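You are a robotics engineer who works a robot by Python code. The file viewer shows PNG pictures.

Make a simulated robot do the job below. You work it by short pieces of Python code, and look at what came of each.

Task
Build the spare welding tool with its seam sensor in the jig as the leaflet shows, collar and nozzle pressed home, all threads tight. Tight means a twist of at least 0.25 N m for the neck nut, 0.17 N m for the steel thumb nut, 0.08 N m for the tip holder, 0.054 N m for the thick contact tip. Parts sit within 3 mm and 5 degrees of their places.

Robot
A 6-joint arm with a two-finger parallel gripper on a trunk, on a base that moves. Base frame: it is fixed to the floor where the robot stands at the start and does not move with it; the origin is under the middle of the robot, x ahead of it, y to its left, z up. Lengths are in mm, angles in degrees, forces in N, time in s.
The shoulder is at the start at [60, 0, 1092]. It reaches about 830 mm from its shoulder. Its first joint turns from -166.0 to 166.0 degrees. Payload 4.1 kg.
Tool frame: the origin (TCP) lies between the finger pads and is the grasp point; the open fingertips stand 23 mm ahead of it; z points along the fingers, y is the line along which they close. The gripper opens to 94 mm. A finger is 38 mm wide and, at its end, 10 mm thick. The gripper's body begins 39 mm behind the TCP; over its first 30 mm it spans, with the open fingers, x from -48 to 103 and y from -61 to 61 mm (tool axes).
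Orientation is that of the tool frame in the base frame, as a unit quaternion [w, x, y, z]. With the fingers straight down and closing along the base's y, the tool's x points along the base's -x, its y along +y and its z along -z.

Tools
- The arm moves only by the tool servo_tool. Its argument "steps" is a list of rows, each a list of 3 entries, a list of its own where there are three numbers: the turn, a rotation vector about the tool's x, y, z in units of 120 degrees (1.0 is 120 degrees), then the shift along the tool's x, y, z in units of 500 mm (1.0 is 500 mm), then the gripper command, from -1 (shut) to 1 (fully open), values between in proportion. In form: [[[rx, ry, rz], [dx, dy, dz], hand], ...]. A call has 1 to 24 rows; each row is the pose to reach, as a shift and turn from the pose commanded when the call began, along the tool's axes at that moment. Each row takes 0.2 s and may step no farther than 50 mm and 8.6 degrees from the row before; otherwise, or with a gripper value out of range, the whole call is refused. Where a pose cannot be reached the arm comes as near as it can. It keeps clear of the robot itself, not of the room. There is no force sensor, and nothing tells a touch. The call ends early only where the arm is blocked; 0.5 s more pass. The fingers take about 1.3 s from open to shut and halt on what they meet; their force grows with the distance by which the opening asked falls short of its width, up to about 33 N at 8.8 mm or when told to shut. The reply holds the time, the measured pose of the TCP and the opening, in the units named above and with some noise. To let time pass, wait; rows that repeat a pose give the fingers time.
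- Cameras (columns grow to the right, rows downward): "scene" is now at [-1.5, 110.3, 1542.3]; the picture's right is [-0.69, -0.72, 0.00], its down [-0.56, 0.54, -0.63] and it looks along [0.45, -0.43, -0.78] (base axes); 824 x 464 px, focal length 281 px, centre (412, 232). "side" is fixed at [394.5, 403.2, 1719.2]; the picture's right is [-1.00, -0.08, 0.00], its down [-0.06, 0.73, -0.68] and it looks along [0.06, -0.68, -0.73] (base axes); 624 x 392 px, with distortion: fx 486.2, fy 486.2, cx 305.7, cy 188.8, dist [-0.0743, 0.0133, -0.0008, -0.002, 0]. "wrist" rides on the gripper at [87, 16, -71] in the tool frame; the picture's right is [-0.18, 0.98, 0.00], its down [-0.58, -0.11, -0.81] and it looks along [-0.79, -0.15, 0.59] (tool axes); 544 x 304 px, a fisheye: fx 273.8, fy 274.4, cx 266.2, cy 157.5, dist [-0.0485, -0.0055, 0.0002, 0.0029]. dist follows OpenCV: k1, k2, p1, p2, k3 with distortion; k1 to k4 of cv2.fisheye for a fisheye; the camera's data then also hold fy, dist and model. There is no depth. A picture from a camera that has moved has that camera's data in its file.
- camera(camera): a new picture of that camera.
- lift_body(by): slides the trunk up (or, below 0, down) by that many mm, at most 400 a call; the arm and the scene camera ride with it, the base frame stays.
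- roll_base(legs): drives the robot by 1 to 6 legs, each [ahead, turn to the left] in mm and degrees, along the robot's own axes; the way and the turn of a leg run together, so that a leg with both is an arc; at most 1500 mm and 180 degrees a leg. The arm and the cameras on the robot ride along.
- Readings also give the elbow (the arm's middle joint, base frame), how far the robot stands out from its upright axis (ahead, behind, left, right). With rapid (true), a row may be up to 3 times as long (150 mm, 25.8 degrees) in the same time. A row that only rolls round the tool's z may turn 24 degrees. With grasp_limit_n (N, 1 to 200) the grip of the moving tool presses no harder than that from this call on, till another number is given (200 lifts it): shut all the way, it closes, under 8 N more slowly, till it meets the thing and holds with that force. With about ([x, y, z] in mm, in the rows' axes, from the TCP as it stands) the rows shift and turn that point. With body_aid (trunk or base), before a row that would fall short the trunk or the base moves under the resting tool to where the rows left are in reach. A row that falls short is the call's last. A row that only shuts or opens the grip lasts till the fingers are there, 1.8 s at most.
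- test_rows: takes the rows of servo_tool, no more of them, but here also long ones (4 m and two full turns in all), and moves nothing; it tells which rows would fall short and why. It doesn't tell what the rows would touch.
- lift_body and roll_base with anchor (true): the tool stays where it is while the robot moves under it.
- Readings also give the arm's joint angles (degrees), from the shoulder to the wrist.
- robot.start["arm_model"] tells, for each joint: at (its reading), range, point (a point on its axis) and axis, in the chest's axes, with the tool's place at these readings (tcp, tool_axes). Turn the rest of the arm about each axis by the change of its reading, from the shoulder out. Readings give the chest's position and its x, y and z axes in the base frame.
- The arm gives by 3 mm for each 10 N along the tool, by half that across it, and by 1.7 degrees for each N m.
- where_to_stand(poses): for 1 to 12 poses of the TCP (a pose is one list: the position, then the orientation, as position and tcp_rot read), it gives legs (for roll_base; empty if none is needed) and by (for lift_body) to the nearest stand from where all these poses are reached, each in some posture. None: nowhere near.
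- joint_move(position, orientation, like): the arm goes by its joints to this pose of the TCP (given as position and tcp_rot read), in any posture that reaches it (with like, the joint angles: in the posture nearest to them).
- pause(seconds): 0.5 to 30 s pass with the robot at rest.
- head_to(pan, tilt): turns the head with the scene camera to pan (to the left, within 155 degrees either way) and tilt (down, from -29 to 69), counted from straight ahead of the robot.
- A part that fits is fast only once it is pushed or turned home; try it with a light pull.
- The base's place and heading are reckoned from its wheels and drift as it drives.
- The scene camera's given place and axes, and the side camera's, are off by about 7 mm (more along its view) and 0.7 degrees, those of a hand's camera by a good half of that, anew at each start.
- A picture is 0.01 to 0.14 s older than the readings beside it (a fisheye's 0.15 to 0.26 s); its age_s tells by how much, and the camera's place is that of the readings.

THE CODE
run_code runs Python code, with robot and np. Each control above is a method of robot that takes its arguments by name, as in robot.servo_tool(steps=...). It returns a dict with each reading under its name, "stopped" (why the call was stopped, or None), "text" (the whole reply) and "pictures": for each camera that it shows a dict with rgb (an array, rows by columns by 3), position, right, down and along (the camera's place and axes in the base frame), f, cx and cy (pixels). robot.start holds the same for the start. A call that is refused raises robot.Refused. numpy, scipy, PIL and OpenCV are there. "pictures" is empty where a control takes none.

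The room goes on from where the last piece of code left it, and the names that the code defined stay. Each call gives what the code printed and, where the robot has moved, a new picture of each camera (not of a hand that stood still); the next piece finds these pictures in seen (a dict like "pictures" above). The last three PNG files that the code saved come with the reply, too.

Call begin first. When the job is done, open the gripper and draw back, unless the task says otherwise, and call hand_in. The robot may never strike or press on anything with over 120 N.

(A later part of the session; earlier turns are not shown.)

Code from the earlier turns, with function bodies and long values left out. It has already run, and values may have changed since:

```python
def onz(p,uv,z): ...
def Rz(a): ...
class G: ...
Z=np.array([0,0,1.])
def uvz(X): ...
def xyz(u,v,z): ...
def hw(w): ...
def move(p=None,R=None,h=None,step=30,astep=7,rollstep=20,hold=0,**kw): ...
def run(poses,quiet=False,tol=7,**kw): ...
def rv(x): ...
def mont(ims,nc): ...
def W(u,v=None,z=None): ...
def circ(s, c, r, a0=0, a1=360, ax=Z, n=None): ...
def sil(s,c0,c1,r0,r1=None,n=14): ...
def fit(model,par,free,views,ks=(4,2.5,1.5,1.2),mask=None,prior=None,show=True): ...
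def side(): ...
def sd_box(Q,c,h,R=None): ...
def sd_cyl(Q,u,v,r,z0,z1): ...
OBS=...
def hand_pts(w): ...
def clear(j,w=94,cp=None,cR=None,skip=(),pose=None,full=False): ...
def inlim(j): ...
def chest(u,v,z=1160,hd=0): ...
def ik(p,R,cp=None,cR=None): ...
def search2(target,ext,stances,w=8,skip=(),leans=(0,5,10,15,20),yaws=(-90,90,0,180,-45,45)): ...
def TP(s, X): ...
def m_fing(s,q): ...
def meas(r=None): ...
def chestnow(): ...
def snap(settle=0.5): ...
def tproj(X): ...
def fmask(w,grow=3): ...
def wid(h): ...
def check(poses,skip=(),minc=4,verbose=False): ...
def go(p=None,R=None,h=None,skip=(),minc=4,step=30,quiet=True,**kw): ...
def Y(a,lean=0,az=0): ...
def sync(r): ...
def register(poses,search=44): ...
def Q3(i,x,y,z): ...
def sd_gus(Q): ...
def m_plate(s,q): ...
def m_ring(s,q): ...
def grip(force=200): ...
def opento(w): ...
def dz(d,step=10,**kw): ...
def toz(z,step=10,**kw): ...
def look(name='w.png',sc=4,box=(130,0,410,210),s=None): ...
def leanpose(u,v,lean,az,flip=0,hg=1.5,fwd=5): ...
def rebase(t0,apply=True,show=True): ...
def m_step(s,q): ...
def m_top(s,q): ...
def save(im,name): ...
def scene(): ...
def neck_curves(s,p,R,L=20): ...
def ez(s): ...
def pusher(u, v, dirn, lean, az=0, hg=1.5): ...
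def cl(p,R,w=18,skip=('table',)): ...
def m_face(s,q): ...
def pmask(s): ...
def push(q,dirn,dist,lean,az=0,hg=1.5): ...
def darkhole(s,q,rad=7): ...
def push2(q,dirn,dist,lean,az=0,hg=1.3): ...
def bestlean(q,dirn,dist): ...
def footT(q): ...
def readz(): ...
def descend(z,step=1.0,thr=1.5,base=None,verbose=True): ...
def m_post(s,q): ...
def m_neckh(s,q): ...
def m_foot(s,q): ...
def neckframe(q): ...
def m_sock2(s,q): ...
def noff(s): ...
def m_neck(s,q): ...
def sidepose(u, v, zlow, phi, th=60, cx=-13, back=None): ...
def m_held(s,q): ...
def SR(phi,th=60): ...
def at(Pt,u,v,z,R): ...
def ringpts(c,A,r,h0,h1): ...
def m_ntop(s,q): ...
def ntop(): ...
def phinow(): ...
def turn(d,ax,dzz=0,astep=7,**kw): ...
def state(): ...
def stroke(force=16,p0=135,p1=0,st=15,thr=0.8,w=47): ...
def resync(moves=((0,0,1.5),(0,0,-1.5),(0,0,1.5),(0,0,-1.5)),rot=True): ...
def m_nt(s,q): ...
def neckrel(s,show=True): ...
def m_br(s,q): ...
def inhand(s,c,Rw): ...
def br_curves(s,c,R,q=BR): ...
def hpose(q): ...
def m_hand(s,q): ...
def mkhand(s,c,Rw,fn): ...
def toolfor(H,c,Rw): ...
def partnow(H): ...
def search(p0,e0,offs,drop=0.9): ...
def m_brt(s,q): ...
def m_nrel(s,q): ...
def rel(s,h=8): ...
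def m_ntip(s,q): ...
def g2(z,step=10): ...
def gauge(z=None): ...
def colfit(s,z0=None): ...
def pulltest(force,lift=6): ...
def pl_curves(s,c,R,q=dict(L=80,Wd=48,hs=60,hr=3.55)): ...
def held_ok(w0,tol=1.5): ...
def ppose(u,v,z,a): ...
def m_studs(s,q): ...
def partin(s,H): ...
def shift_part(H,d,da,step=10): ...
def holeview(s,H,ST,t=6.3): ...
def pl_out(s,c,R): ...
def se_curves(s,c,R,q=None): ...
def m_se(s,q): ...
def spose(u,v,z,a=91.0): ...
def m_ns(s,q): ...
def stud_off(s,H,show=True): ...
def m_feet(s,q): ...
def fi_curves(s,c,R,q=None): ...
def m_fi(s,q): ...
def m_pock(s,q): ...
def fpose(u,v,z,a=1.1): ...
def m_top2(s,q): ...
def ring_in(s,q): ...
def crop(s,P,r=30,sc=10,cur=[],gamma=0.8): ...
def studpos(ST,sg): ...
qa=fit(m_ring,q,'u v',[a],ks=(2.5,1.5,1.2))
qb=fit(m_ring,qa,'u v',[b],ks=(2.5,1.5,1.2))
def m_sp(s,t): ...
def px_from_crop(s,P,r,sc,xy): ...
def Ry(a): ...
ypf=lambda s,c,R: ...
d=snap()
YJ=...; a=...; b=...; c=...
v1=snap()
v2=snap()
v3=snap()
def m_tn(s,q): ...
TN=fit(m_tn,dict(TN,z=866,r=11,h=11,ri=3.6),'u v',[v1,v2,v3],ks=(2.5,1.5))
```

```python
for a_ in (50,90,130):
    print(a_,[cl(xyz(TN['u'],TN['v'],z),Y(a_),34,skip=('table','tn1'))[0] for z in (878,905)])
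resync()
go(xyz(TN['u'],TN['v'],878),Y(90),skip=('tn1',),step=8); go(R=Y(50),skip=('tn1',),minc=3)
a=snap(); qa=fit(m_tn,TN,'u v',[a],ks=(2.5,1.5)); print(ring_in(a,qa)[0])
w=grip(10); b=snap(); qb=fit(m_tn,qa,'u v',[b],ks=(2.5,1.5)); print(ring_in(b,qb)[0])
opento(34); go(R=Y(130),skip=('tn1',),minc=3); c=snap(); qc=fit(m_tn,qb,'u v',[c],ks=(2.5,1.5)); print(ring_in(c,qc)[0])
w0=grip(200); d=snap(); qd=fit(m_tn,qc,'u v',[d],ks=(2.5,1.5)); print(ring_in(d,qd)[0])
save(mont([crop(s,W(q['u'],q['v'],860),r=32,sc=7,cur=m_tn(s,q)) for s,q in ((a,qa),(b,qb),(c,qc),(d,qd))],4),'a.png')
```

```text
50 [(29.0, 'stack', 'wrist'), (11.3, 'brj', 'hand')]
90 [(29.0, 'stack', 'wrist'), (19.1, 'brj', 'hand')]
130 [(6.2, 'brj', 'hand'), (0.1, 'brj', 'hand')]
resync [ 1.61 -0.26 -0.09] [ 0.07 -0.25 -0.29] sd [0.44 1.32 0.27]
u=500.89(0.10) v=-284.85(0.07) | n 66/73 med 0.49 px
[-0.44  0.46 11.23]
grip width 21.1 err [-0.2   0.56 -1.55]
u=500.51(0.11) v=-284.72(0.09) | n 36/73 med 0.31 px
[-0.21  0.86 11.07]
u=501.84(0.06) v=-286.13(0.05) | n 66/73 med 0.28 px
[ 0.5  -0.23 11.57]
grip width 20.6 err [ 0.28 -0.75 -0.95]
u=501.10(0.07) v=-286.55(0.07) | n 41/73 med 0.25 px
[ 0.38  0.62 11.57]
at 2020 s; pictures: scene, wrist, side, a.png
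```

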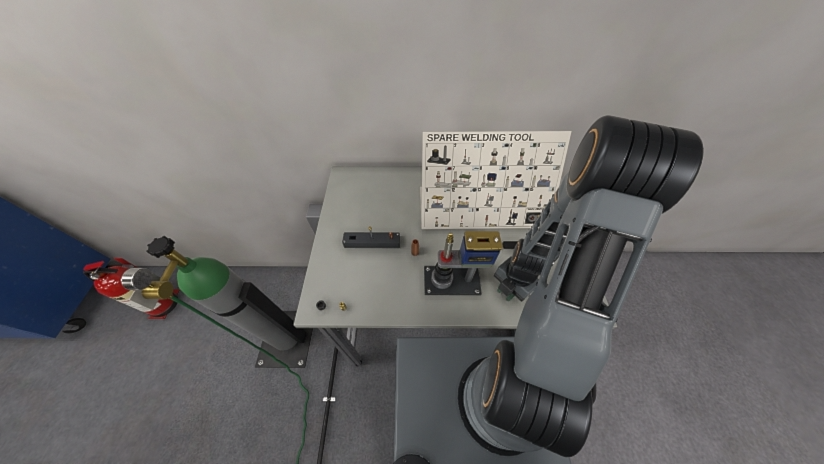

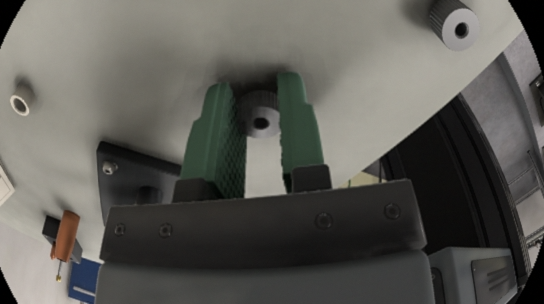

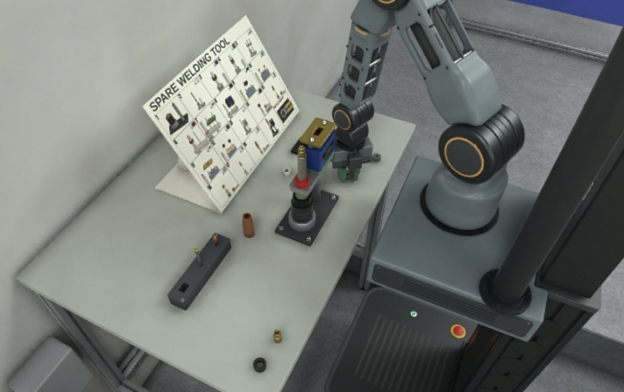

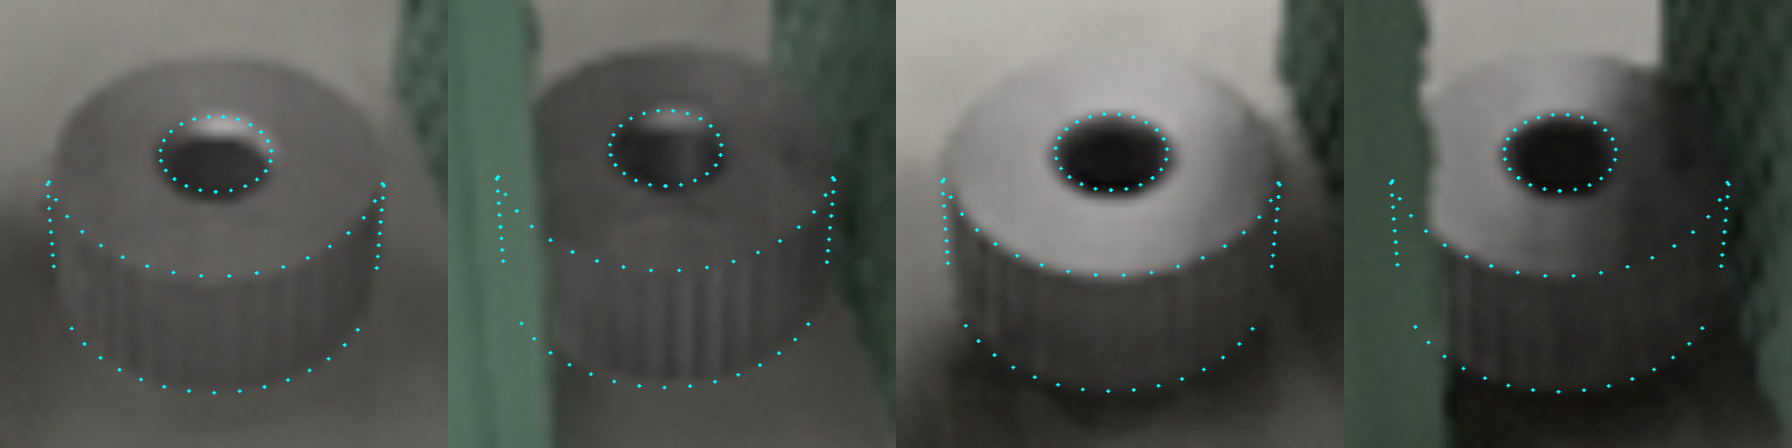

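```python
tN=np.array([0.4,0.5,11.6]); AN=np.array([0,0,-1.])
OBS.pop('tn1',None)
dz(3,step=3); G.held=ringpts(tN,AN,11,0,-16)
go(G.p+xyz(-4,-12,5),Y(90),minc=3,step=6); held_ok(w0)
go(xyz(495,-305,1150),Y(90),step=25); held_ok(w0)
S2=np.array([536.6,-207.9]); S1=np.array([536.0,-148.1])
go(at(tN,*S2,1075+16+28,Y(90)),Y(90),step=20); resync(); held_ok(w0); v1=snap()
go(at(tN,*S2,1075+16+16,Y(90)),Y(90),step=10); v2=snap()
def m_tnh(s,q):
    c=TP(s,[q['x'],q['y'],q['z']]); b=c-Z*11
    return [circ(s,c,11,-75,75),circ(s,b,11,-60,60),circ(s,c,3.6,n=24)]
def m_st1(s,q):
    t=W(q['u'],q['v'],q['z']); return [circ(s,t,2.95,95,265,n=10),circ(s,t-Z*7,3.0,-70,70,n=10)]+sil(s,t-Z*6,t-Z*1.5,2.95,n=8)
HN=fit(m_tnh,dict(x=tN[0],y=tN[1],z=tN[2]),'x y',[v1,v2],ks=(2.5,1.5))
q=dict(u=S2[0],v=S2[1],z=1074.7)
save(mont([crop(s,W(*S2,1085),r=48,sc=7,cur=m_tnh(s,HN)+m_st1(s,q)) for s in (v1,v2)],2),'a.png')
```

```text
resync [-1.14 -0.54  0.44] [ 0.2  -0.02  0.41] sd [0.25 0.23 0.87]
x=0.31(0.05) y=0.73(0.08) | n 86/114 med 0.32 px
at 2033 s; pictures: scene, wrist, side, a.png
```

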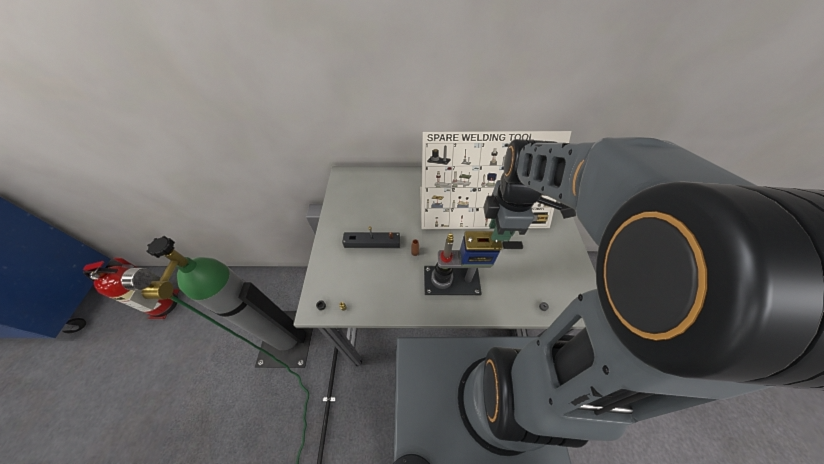

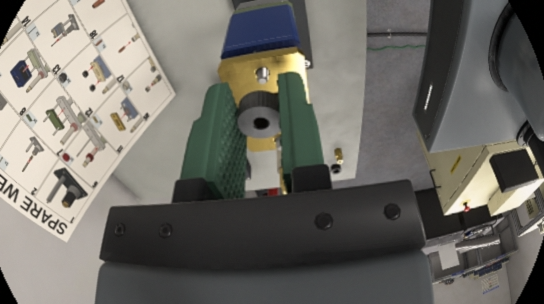

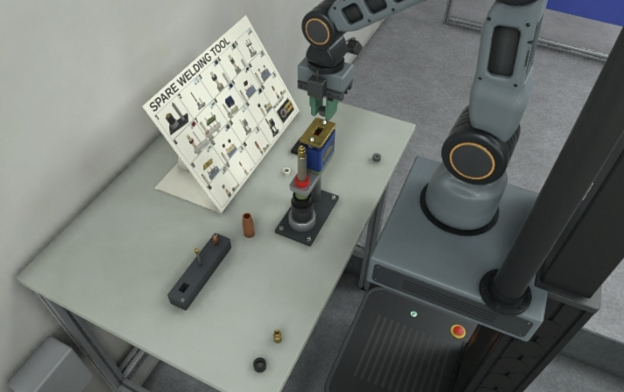

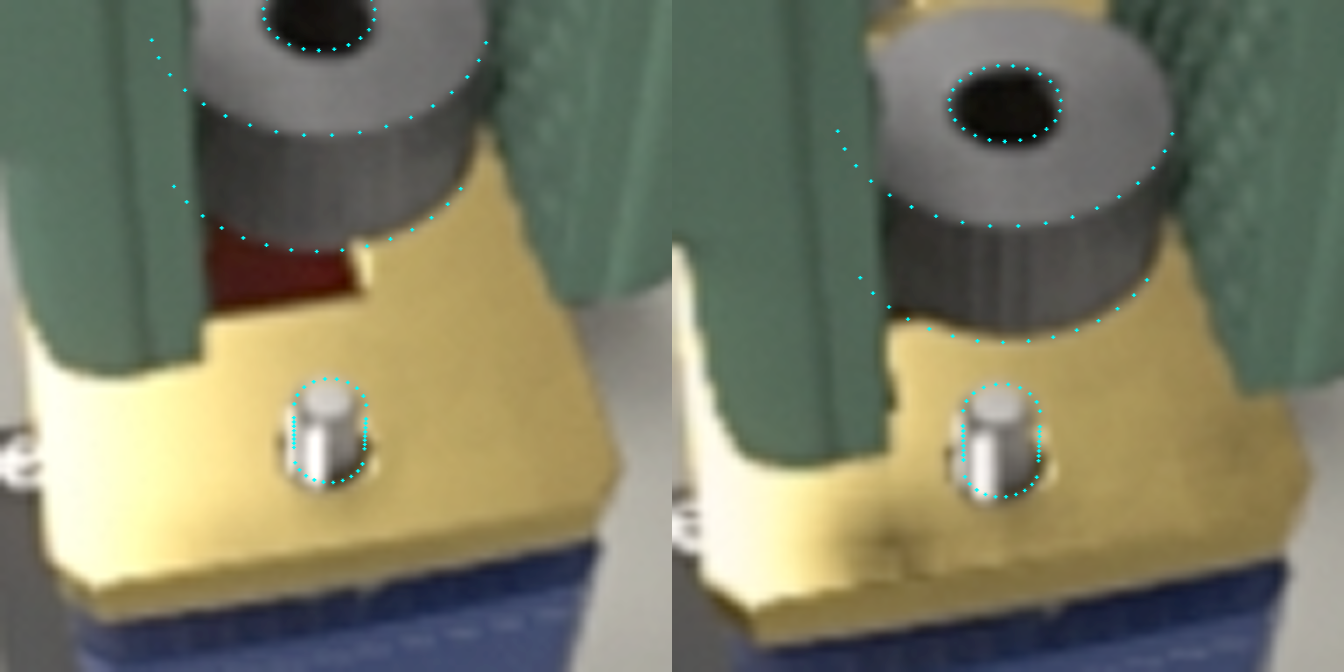

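```python
S2=np.array([536.35,-208.0]); tN=np.array([0.35,0.55,11.6])
cp_,cR_=chestnow()
for a_ in (165,150,90,0,-90,-150,-165):
    p=at(tN,*S2,1084,Y(a_)); print(a_,ik(p,Y(a_),cp_,cR_).round(0),cl(p,Y(a_),32,skip=('table','yel','stud2','stack','filt')))
print(G.last['joint angles'])
```

```text
165 [   5.    0.    0.  132.    0.   48. -169.] [(27.9, 'stud1', 'hand'), (58.7, 'neck', 'hand'), (85.6, 'brj', 'hand')]
150 [   5.    0.    0.  132.    0.   48. -154.] [(23.9, 'stud1', 'hand'), (53.6, 'neck', 'hand'), (85.6, 'brj', 'hand')]
90 [  5.   0.   0. 132.   0.  48. -94.] [(39.9, 'stud1', 'hand'), (69.7, 'neck', 'hand'), (85.6, 'brj', 'hand')]
0 [  5.   0.   0. 132.   0.  48.  -4.] [(30.8, 'stud1', 'hand'), (62.7, 'neck', 'hand'), (85.6, 'brj', 'hand')]
-90 [  5.   0.   0. 132.   0.  48.  86.] [(40.4, 'stud1', 'hand'), (71.6, 'neck', 'hand'), (85.6, 'brj', 'hand')]
-150 [  5.   0.   0. 132.   0.  48. 146.] [(24.1, 'stud1', 'hand'), (58.1, 'neck', 'hand'), (85.6, 'brj', 'hand')]
-165 [  5.   0.   0. 132.   0.  48. 161.] [(27.8, 'stud1', 'hand'), (60.0, 'neck', 'hand'), (85.6, 'brj', 'hand')]
[5.2, -2.3, 0.0, 129.7, 0.3, 52.7, -94.3]
at 2033 s; pictures: none, as the robot has not moved
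```

```python
def roll(a):
    d=a-phinow(); n=int(max(1,np.ceil(abs(d)/20))); p0,R0=G.p.copy(),G.R.copy()
    return run([(p0,R0@Rz(-d*i/n),G.h) for i in range(1,n+1)],quiet=True,tol=12)
roll(150); print(phinow(),G.last['joint angles'])
move(at(tN,*S2,1075+16+6,Y(150)),Y(150),quiet=True,step=6); resync(); 
move(at(tN,*S2,1075+16+3,Y(150)),Y(150),quiet=True,step=6); v3=snap()
print(uvz(TP(v3,tN)))
r=descend(1084+tN[2],step=1.0,thr=1.5); v4=snap(); print(uvz(TP(v4,tN)),state())
q=dict(u=S2[0],v=S2[1],z=1074.7)
save(mont([crop(s,W(*S2,1080),r=40,sc=8,cur=m_tnh(s,HN)+m_st1(s,q)) for s in (v3,v4)],2),'a.png')
```

```text
150.0 [4.9, -2.4, 0.0, 129.8, -0.3, 52.5, -153.3]
resync [ 0.54 -0.51 -0.58] [-0.29 -0.09 -0.57] sd [0.46 0.55 0.09]
[ 536.48 -208.2  1094.  ]
contact [(1101.6, 0.4), (1100.6, -1.0), (1099.6, -0.0), (1098.6, 0.9), (1097.6, 1.9)] lat [-0.95 -0.26] -> z 1099.5
[ 535.65 -208.16 1087.3 ] (array([-0.95, -0.26,  1.94]), array([0.05, 0.39, 0.38]))
at 2049 s; pictures: scene, wrist, side, a.png
```

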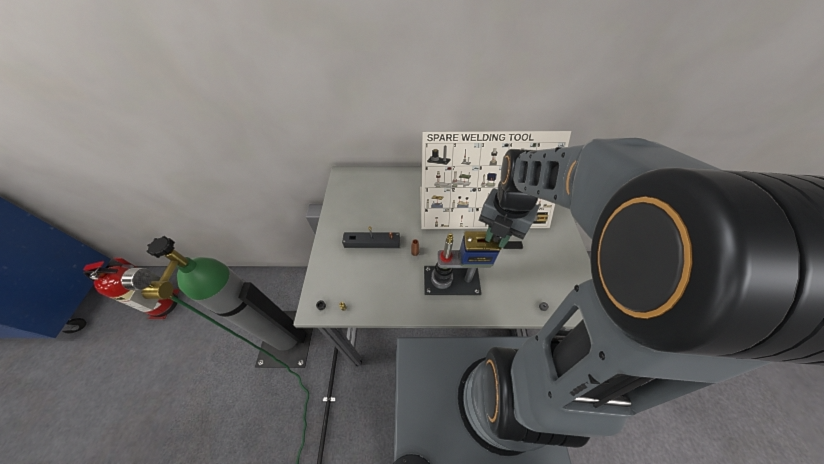

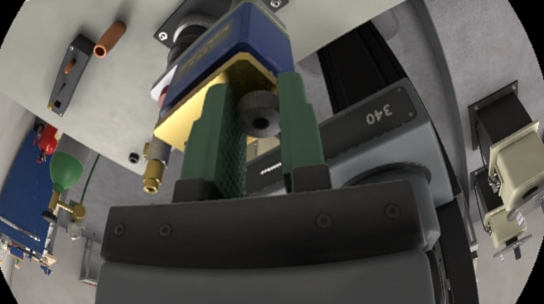

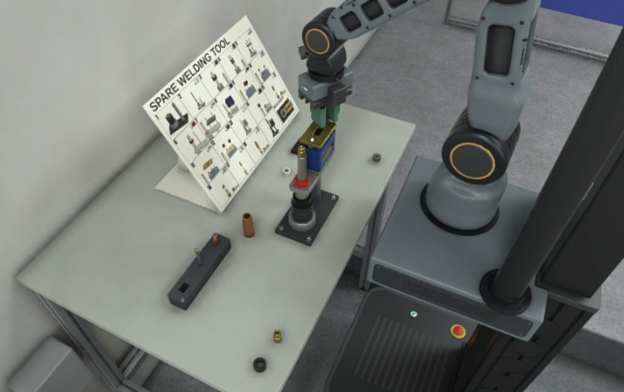

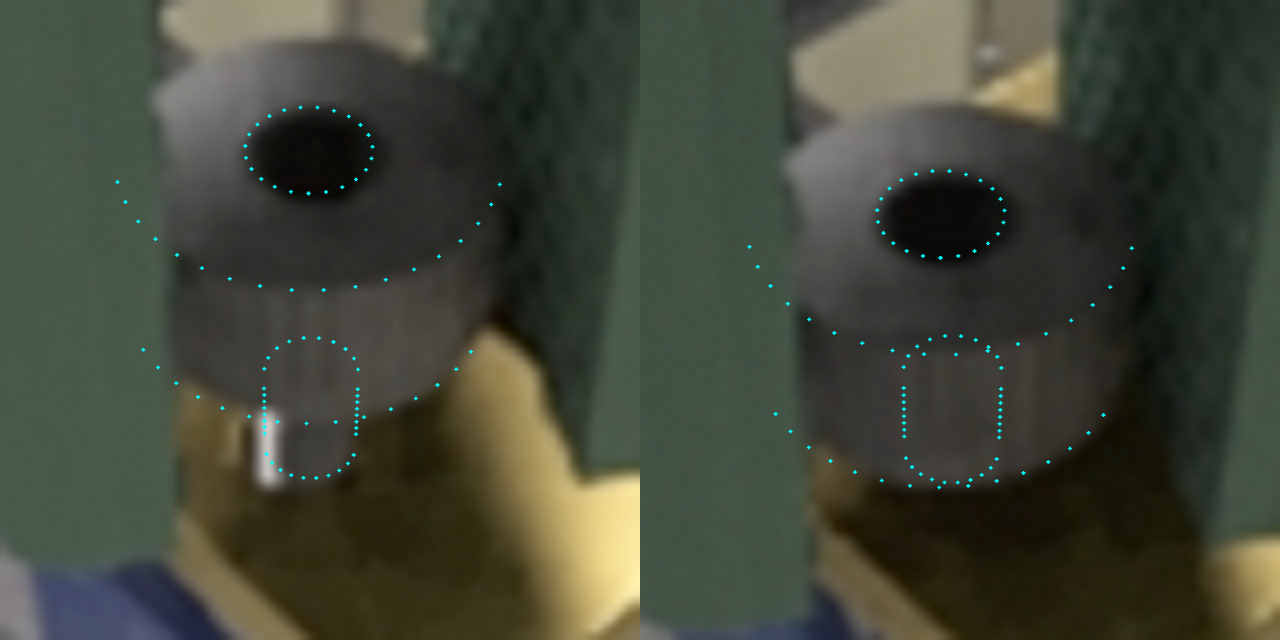

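```python
def tturn(a1,st=30,pitch=0,thr=0.75,verbose=True):
    L=[]
    e,a=state(); L.append((phinow(),G.p[2]+e[2],e[2],a[2],e[0],e[1],G.last['width']))
    while phinow()>a1+0.5:
        d=min(st,phinow()-a1)
        if pitch: turn(-d,uvz(G.p)[:2],dzz=-pitch*d/360,astep=7.5)
        else: roll(phinow()-d)
        e,a=state(); L.append((phinow(),G.p[2]+e[2],e[2],a[2],e[0],e[1],G.last['width']))
        if a[2]>thr:
            e,a=state(); L.append((phinow(),G.p[2]+e[2],e[2],a[2],e[0],e[1],G.last['width']))
            if (a[2]+L[-2][3])/2>thr: break
    L=np.array(L)
    if verbose:
        for n,i,k in (('phi',0,0),('z',1,1),('ez',2,1),('tw',3,2),('eu',4,1),('ev',5,1),('w',6,1)): print(n.ljust(3),np.round(L[:,i],k).tolist())
    return L
move(G.p+xyz(-0.4,0,-0.6),quiet=True,tol=12)
L1=tturn(-150,pitch=1.0)
a=snap(); save(crop(a,W(*S2,1080),r=40,sc=8,cur=m_tnh(a,HN)),'a.png')
```

```text
phi [150.0, 120.0, 90.0, 60.0, 30.0, 0.0, -30.0, -60.0, -90.0, -120.0, -150.0]
z   [1099.5, 1100.2, 1099.8, 1100.2, 1099.9, 1099.6, 1099.2, 1099.6, 1099.8, 1099.8, 1099.5]
ez  [2.5, 3.3, 3.0, 3.4, 3.2, 3.0, 2.7, 3.2, 3.4, 3.5, 3.4]
tw  [0.44, 0.48, 0.47, 0.29, 0.48, 0.42, 0.34, 0.38, 0.36, 0.31, 0.49]
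eu  [-0.5, 0.2, 0.2, -0.1, 0.1, 0.4, 0.3, 0.7, 1.2, 0.8, 0.8]
ev  [-0.3, -0.3, -0.3, -0.8, -0.4, -0.4, -0.3, -0.8, -0.6, -0.9, 0.2]
w   [20.6, 20.6, 20.6, 20.6, 20.6, 20.6, 20.6, 20.6, 20.6, 20.6, 20.6]
at 2067 s; pictures: scene, wrist, side, a.png
```

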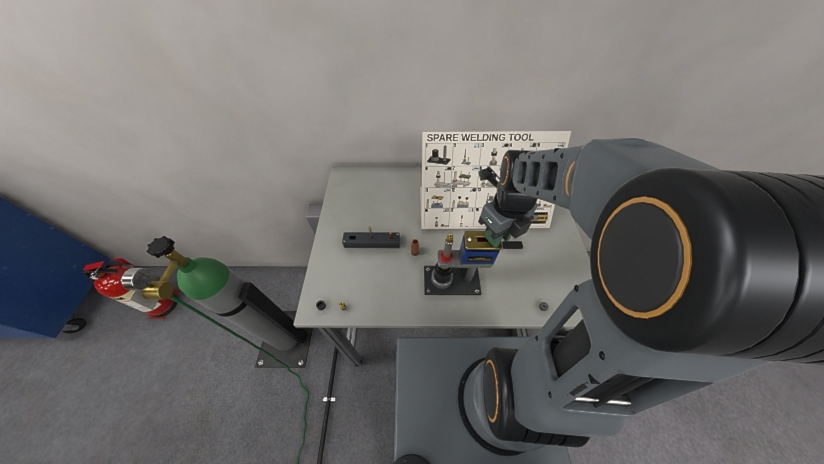

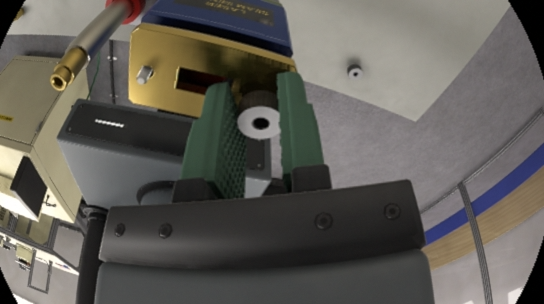

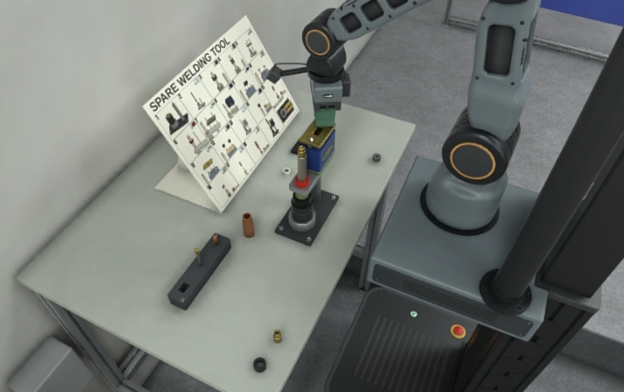

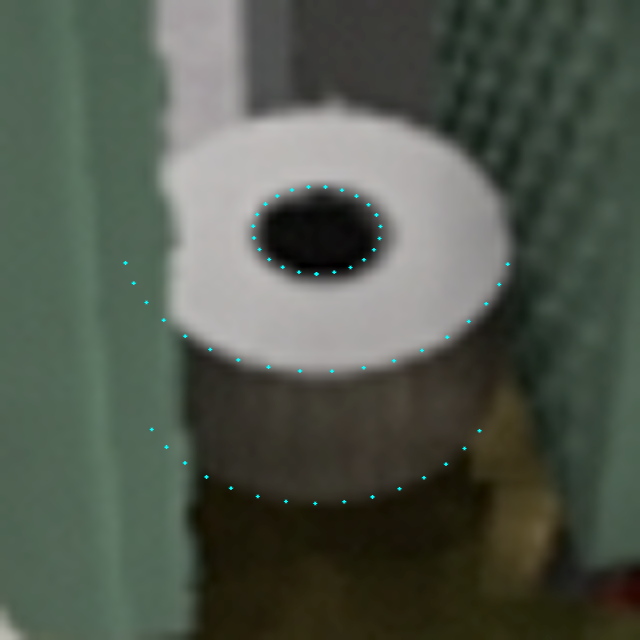

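```python
out=[]
for i in range(5):
    dz(1.2,tol=12); e,a=state(); out.append((round(G.p[2],1),round(G.p[2]+e[2],1),round(e[2],1)))
print(out)
toz(1099.3,tol=12); print(state())
```

```text
[(1097.4, 1099.5, 2.1), (1098.6, 1099.6, 1.1), (1099.8, 1099.6, -0.2), (1101.0, 1099.7, -1.2), (1102.2, 1099.7, -2.5)]
(array([ 0.75, -1.41,  0.2 ]), array([0.03, 0.23, 0.45]))
at 2073 s; pictures: scene, wrist, side
```

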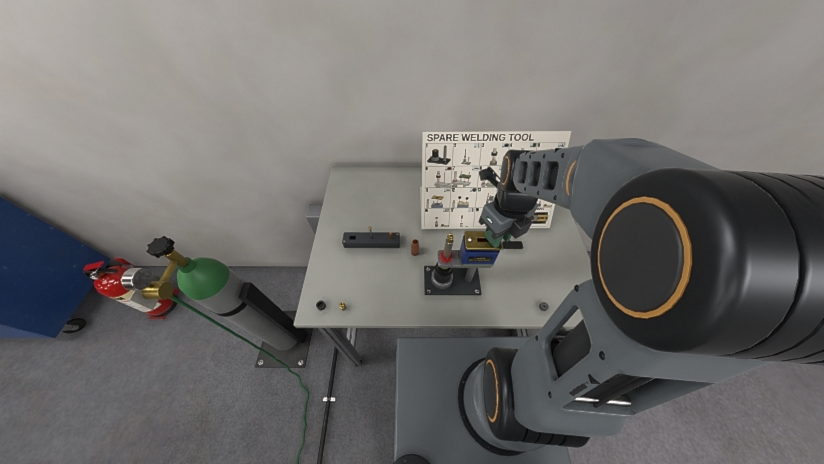

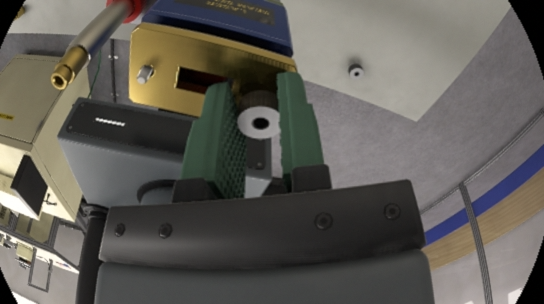

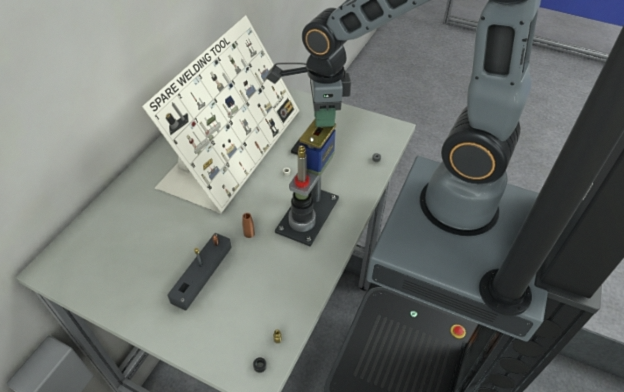

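```python
def tstroke(ax,z,force=16,a0=150,a1=-150,st=30,pitch=1.0,dthr=0.45,w=32,base=None):
    opento(w); roll(a0+8); roll(a0)
    E=[];A=[]
    for m in (1.5,-1.5,1.5):
        dz(m,tol=12); e,a=state(); E.append(e); A.append(a)
    e=np.mean(E,0); a=np.mean(A,0); G.p=G.p+xyz(*e); G.R=rv(xyz(*a))@G.R
    move(xyz(ax[0],ax[1],z),Y(phinow()),quiet=True,tol=12)
    print('resync',e,a)
    move(h=-1,quiet=True,grasp_limit_n=force); G.last=robot.pause(seconds=0.7)
    return tturn(a1,st=st,pitch=pitch,thr=dthr)
AX2=np.array([536.3,-208.3])
L2=tstroke(AX2,1098.5)
```

```text
resync [-0.36  0.15  0.09] [0.21 0.2  0.21]
phi [150.0, 120.0, 90.0, 60.0, 30.0, 0.0, -30.0, -60.0, -90.0, -120.0, -150.0]
z   [1099.0, 1099.2, 1099.3, 1097.7, 1098.1, 1098.5, 1097.4, 1097.9, 1097.9, 1097.9, 1098.5]
ez  [0.5, 0.8, 1.0, -0.5, -0.0, 0.4, -0.6, 0.0, 0.1, 0.1, 0.9]
tw  [-0.02, 0.05, 0.03, -0.14, 0.16, -0.04, -0.22, -0.1, -0.15, -0.04, -0.14]
eu  [-0.0, 0.7, 0.0, 0.7, 0.5, -0.2, -0.4, 0.3, 0.4, -0.1, -0.4]
ev  [-0.2, -0.1, 0.3, 0.8, 0.9, 0.4, -0.0, 0.1, -0.2, -0.5, -0.2]
w   [20.9, 20.9, 20.9, 20.9, 20.9, 20.9, 20.9, 20.9, 20.9, 20.9, 20.9]
at 2101 s; pictures: scene, wrist, side
```

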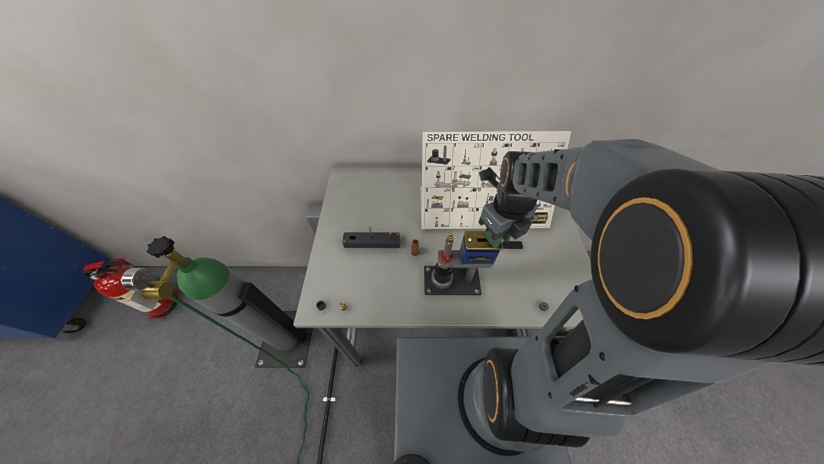

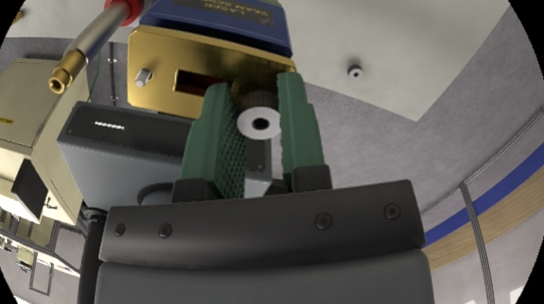

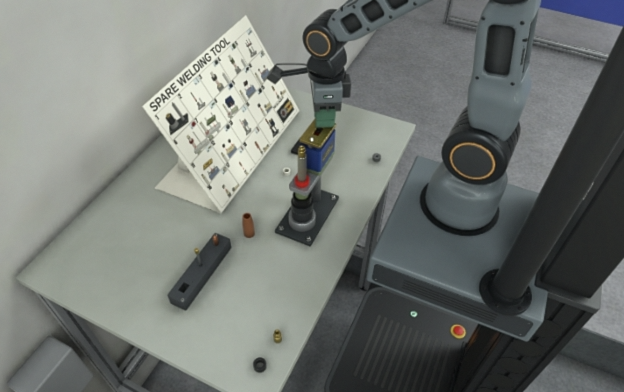

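```python
zc=1097.7
for k in range(5):
    L=tstroke(AX2,zc,st=20,dthr=0.3)
    zc=max(1095,zc-0.8)
    if phinow()>-149 or np.ptp(L[:,6])>0.3 or L[-1,3]>0.3: break
a=snap(); save(crop(a,W(*S2,1080),r=40,sc=8),'a.png')
```

```text
resync [ 1.12  0.02 -0.55] [ 0.03 -0.02  0.04]
phi [150.0, 130.0, 110.0, 90.0, 70.0, 50.0, 30.0, 10.0, -10.0, -30.0, -50.0, -70.0, -90.0, -110.0, -130.0, -150.0]
z   [1098.0, 1097.7, 1098.1, 1098.2, 1098.3, 1097.8, 1098.0, 1097.6, 1097.8, 1098.0, 1098.3, 1097.3, 1097.4, 1097.7, 1097.1, 1096.9]
ez  [0.3, 0.0, 0.5, 0.6, 0.9, 0.4, 0.6, 0.3, 0.6, 0.8, 1.2, 0.2, 0.3, 0.7, 0.2, 0.0]
tw  [0.03, -0.09, -0.05, -0.11, -0.04, -0.06, 0.09, 0.14, -0.08, -0.03, -0.03, -0.21, -0.28, -0.2, -0.18, 0.04]
eu  [-0.2, -0.2, -0.9, -1.6, -1.2, -1.3, -1.3, -0.1, -1.6, -0.6, 0.0, -0.7, -0.1, -0.5, -0.6, 0.0]
ev  [-0.2, 0.2, 0.5, 0.8, 0.6, 1.0, 0.8, -0.4, -0.7, -0.4, 0.4, -0.3, -0.5, -0.6, -0.5, -0.6]
w   [21.0, 21.0, 21.0, 21.0, 21.0, 21.0, 21.0, 21.0, 21.0, 21.0, 21.0, 21.0, 21.0, 21.0, 21.0, 21.0]
resync [-0.35  0.42 -0.66] [-0.04 -0.24  0.05]
phi [150.0, 130.0, 110.0, 90.0, 70.0, 50.0, 30.0, 10.0, -10.0, -30.0, -50.0, -70.0, -90.0, -110.0, -130.0, -150.0]
z   [1097.0, 1097.6, 1097.2, 1097.8, 1097.2, 1096.9, 1097.2, 1096.7, 1096.7, 1096.6, 1096.3, 1096.1, 1095.8, 1096.1, 1096.9, 1097.0]
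ez  [0.1, 0.8, 0.4, 1.1, 0.5, 0.3, 0.7, 0.1, 0.3, 0.2, -0.1, -0.2, -0.5, -0.1, 0.8, 0.9]
tw  [-0.0, -0.0, -0.13, 0.17, 0.02, -0.16, -0.06, -0.08, -0.14, 0.02, -0.21, -0.2, -0.16, -0.07, -0.17, -0.08]
eu  [-0.0, 0.4, -0.3, -0.1, -0.5, -0.2, 0.2, 0.4, -1.0, -0.6, -0.3, 0.2, -0.4, -0.3, 0.8, -0.1]
ev  [-0.8, -1.0, -0.5, -0.1, -0.3, 0.4, -0.1, -1.1, 0.4, -0.0, 0.4, 0.0, 0.5, -0.3, -0.8, -0.1]
w   [21.2, 21.2, 21.2, 21.2, 21.2, 21.2, 21.2, 21.2, 21.2, 21.2, 21.2, 21.2, 21.2, 21.2, 21.2, 21.2]
resync [-0.52 -0.41 -0.02] [-0.08  0.39  0.07]
phi [150.0, 130.0, 110.0, 90.0, 70.0, 50.0, 30.0, 10.0, -10.0, -30.0, -50.0, -70.0, -90.0, -110.0, -130.0, -150.0]
z   [1095.6, 1095.0, 1095.5, 1095.9, 1095.9, 1095.4, 1094.8, 1095.1, 1095.0, 1094.9, 1095.8, 1095.3, 1095.1, 1094.6, 1095.1, 1095.1]
ez  [-0.5, -1.0, -0.5, -0.1, 0.0, -0.4, -1.0, -0.6, -0.7, -0.7, 0.2, -0.2, -0.3, -0.8, -0.3, -0.2]
tw  [0.01, -0.21, -0.09, -0.2, -0.19, 0.06, -0.03, 0.03, -0.24, -0.14, -0.21, 0.01, -0.31, -0.15, -0.3, 0.09]
eu  [0.4, 0.2, 0.1, -0.0, 0.1, 0.1, 0.6, 0.2, 0.2, -0.2, 0.5, 0.3, -0.1, 0.4, 0.1, -0.1]
ev  [-0.4, -0.5, -0.4, 0.2, 0.2, -0.1, 0.5, 0.1, -0.3, -0.2, 0.3, 0.6, 0.5, 0.6, 0.6, 0.5]
w   [21.0, 21.0, 21.0, 21.0, 21.0, 21.0, 21.0, 21.0, 21.0, 21.0, 21.0, 21.0, 21.0, 21.0, 21.0, 20.6]
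at 2202 s; pictures: scene, wrist, side, a.png
```

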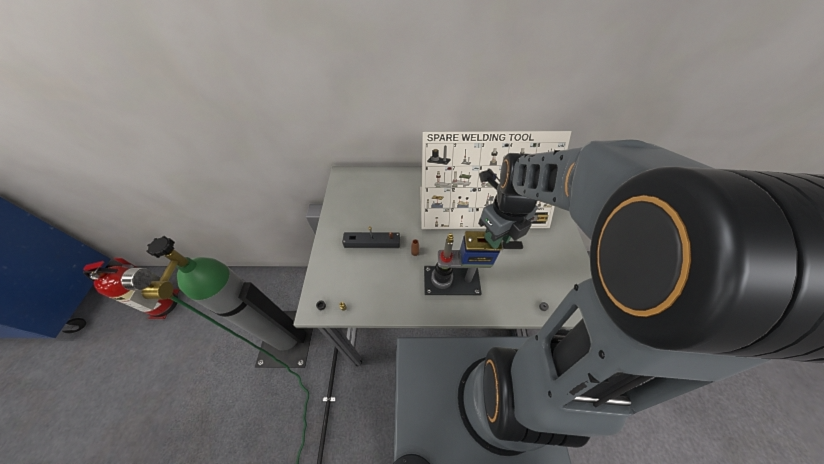

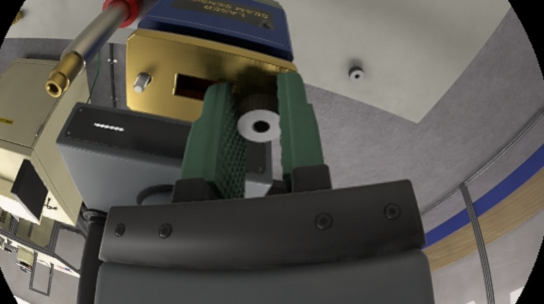

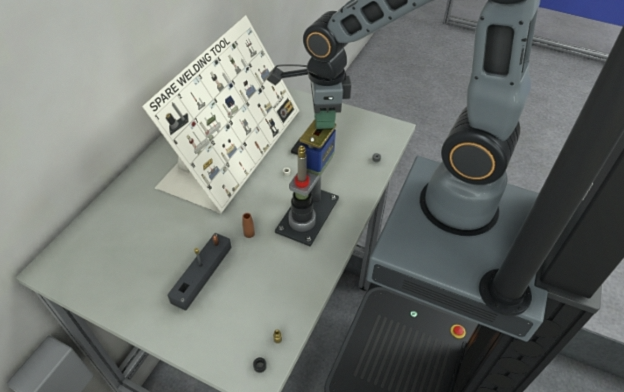

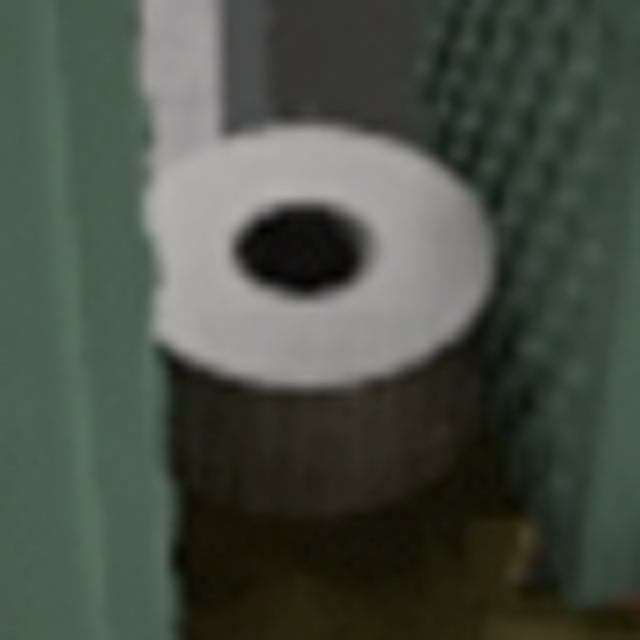

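```python
def prep(ax,z,a0=90,w=32,n=8,st=5):
    opento(w); roll(a0+n*st+10); roll(a0+n*st)
    E=[]
    for m in (1.5,-1.5,1.5):
        dz(m,tol=12); E.append(state()[0])
    G.p=G.p+xyz(*np.mean(E,0)); move(xyz(ax[0],ax[1],z),Y(phinow()),quiet=True,tol=12)
    B=[]
    for i in range(n):
        roll(phinow()-st); B.append(state()[1][2])
    print('baseline %.2f sd %.2f'%(np.mean(B),np.std(B)),np.round(B,2)); return float(np.mean(B))
def fine(base,target,maxdeg=90,st=5,navg=3):
    L=[]; p0=phinow()
    while p0-phinow()<maxdeg-0.1:
        roll(phinow()-st); e,a=state(); L.append((p0-phinow(),(a[2]-base)/1.7,G.last['width'],e[0],e[1],e[2]))
        if len(L)>=navg and np.mean([l[1] for l in L[-navg:]])>target: break
    L=np.array(L)
    for n,i,k in (('deg',0,0),('Nm',1,2),('w',2,1),('eu',3,1),('ev',4,1),('ez',5,1)): print(n.ljust(3),np.round(L[:,i],k).tolist())
    return L
B0=prep(AX2,1095.2,a0=90)
a=snap()
move(h=-1,quiet=True,grasp_limit_n=16); G.last=robot.pause(seconds=0.7); print(G.last['width'],state())
L=fine(B0,0.30,maxdeg=80)
b=snap(); save(mont([crop(s,W(*S2,1078),r=40,sc=8,gamma=0.6) for s in (a,b)],2),'a.png')
```

```text
baseline -0.00 sd 0.13 [-0.12  0.07  0.15  0.11 -0.24 -0.09  0.1  -0.  ]
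20.5 (array([-0.12, -0.33,  0.43]), array([ 0.11, -0.26,  0.08]))
deg [5.0, 10.0, 15.0, 20.0, 25.0, 30.0, 35.0, 40.0, 45.0, 50.0, 55.0, 60.0, 65.0, 70.0, 75.0, 80.0]
Nm  [-0.04, 0.16, 0.08, 0.04, 0.02, -0.09, -0.05, -0.04, 0.12, 0.04, 0.08, 0.09, 0.05, 0.06, -0.05, 0.11]
w   [20.5, 20.5, 20.5, 20.5, 20.5, 20.5, 20.5, 20.5, 20.5, 20.3, 20.2, 20.8, 21.1, 21.1, 20.8, 20.7]
eu  [-0.3, 0.4, 0.3, -0.3, 0.2, 0.0, -0.6, -0.2, 0.3, 0.1, 0.4, 0.7, -0.1, 0.4, 0.2, 0.7]
ev  [-0.5, 0.0, 0.0, 0.6, -0.0, -0.2, -0.5, -0.3, -0.0, 0.0, -0.3, -0.3, 0.4, 0.1, -0.9, -0.4]
ez  [0.5, 0.1, 0.1, 0.4, -0.1, -0.2, 0.3, -0.3, 0.3, 0.1, 0.2, 0.2, 0.2, -0.1, -0.2, 0.1]
at 2239 s; pictures: scene, wrist, side, a.png
```

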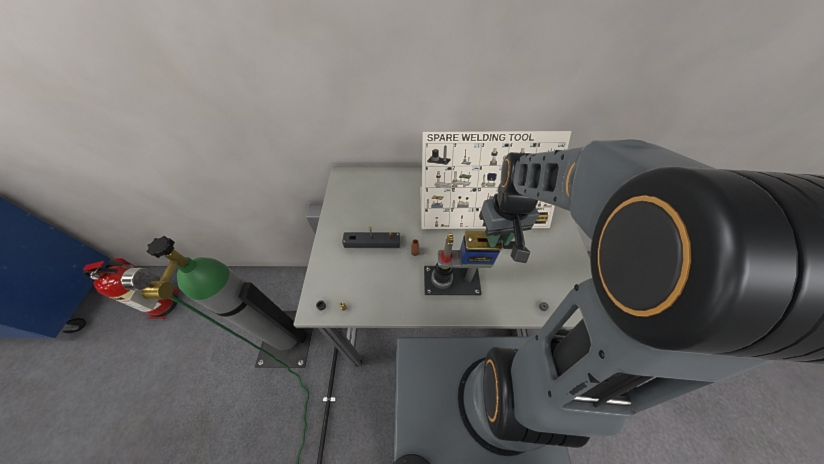

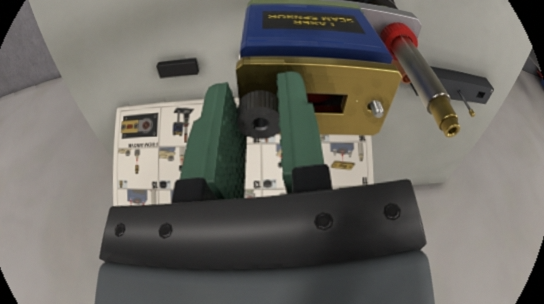

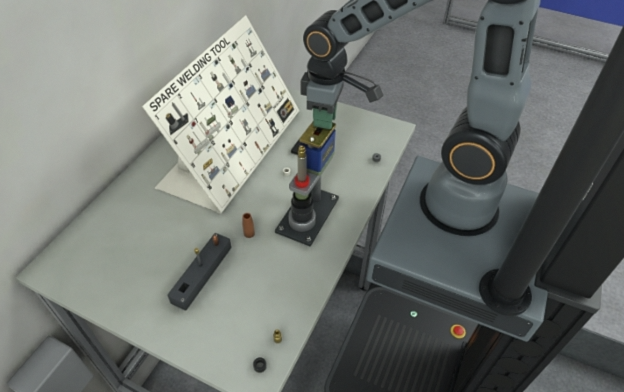

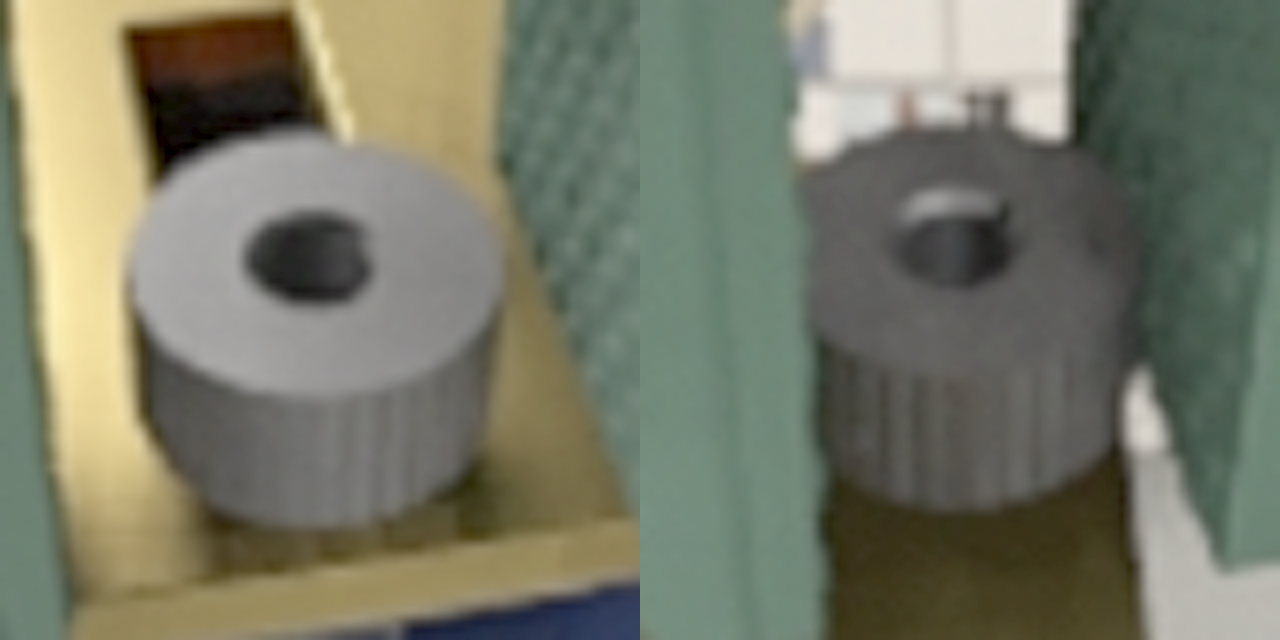

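```python
move(h=-1,quiet=True,grasp_limit_n=200); G.last=robot.pause(seconds=0.7); print(G.last['width'],state(),phinow())
L=fine(B0,0.32,maxdeg=120,navg=4)
print(np.round([L[i:i+6,1].mean() for i in range(0,len(L),6)],2))
```

```text
20.6 (array([0.49, 0.1 , 0.43]), array([-0.04, -0.42, -0.35])) 10.0
deg [5.0, 10.0, 15.0, 20.0, 25.0, 30.0, 35.0, 40.0, 45.0, 50.0, 55.0, 60.0, 65.0, 70.0, 75.0, 80.0, 85.0, 90.0, 95.0, 100.0, 105.0, 110.0, 115.0, 120.0]
Nm  [0.11, 0.11, 0.12, 0.14, 0.13, 0.37, 0.06, 0.14, 0.01, 0.0, 0.21, 0.2, 0.26, 0.21, -0.03, 0.01, 0.15, 0.47, 0.44, 0.01, -0.03, 0.17, 0.24, 0.36]
w   [20.3, 20.3, 20.3, 20.3, 20.3, 20.7, 20.6, 20.6, 20.5, 20.5, 20.2, 20.7, 20.8, 20.8, 20.7, 20.4, 20.3, 20.7, 20.7, 20.7, 20.7, 20.3, 20.4, 20.6]
eu  [0.1, 0.3, 0.4, 0.3, 0.2, 0.3, 1.0, 0.0, 0.2, -0.0, 0.5, 0.6, 1.0, 0.6, 0.3, 0.5, -0.2, -0.3, -0.6, -0.3, 0.5, 0.0, 0.5, 0.1]
ev  [-0.3, 0.2, -0.4, -0.2, -0.2, 0.2, -0.1, -0.8, -0.3, -0.8, -0.4, -0.4, 0.0, -0.4, -0.2, -0.0, -0.5, -0.4, -0.3, -0.3, -0.2, -0.4, -0.9, 0.1]
ez  [0.9, -0.0, 0.3, 0.3, -0.2, 0.5, -0.6, 0.0, 0.2, 0.2, 0.6, -0.7, 0.2, 0.4, 0.3, -0.1, -0.0, -0.2, 0.1, -0.2, -0.1, -0.3, -0.5, -0.3]
[0.16 0.1  0.18 0.2 ]
at 2267 s; pictures: scene, wrist, side
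```

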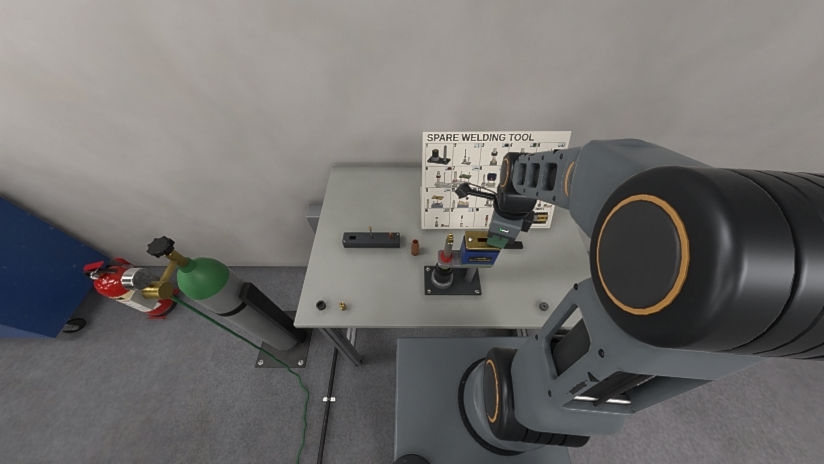

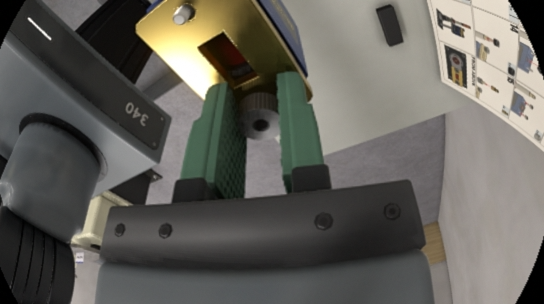

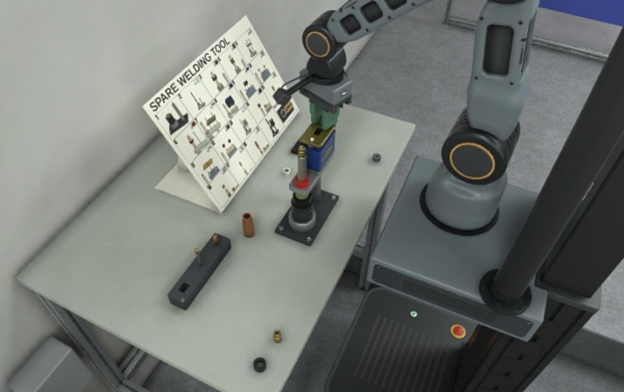

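```python
opento(34); G.held=None; roll(0); dz(20,step=10); resync(); a=snap(); roll(90); b=snap(); dz(20,step=10); c=snap()
q=fit(m_tn,dict(TN,u=S2[0],v=S2[1],z=1084),'u v z',[a,b,c],ks=(4,2.5,1.5))
YJ2=fit(m_plate,dict(YJ),'u v z',[b,c],ks=(2.5,1.5))
save(mont([crop(s,W(*S2,1078),r=40,sc=7,gamma=0.7,cur=m_tn(s,q)) for s in (a,b,c)],3),'a.png')
OBS['tnj2']=lambda Q: sd_cyl(Q,536.4,-208,11,1068,1084)
```

```text
resync [-0.12  0.17 -0.41] [ 0.13 -0.16 -0.02] sd [0.29 0.45 0.28]
u=536.07(0.04) v=-208.10(0.04) z=1083.18(0.08) | n 212/219 med 0.41 px
u=537.33(0.10) v=-178.80(0.18) z=1068.01(0.20) | n 100/176 med 0.33 px
at 2277 s; pictures: scene, wrist, side, a.png
```

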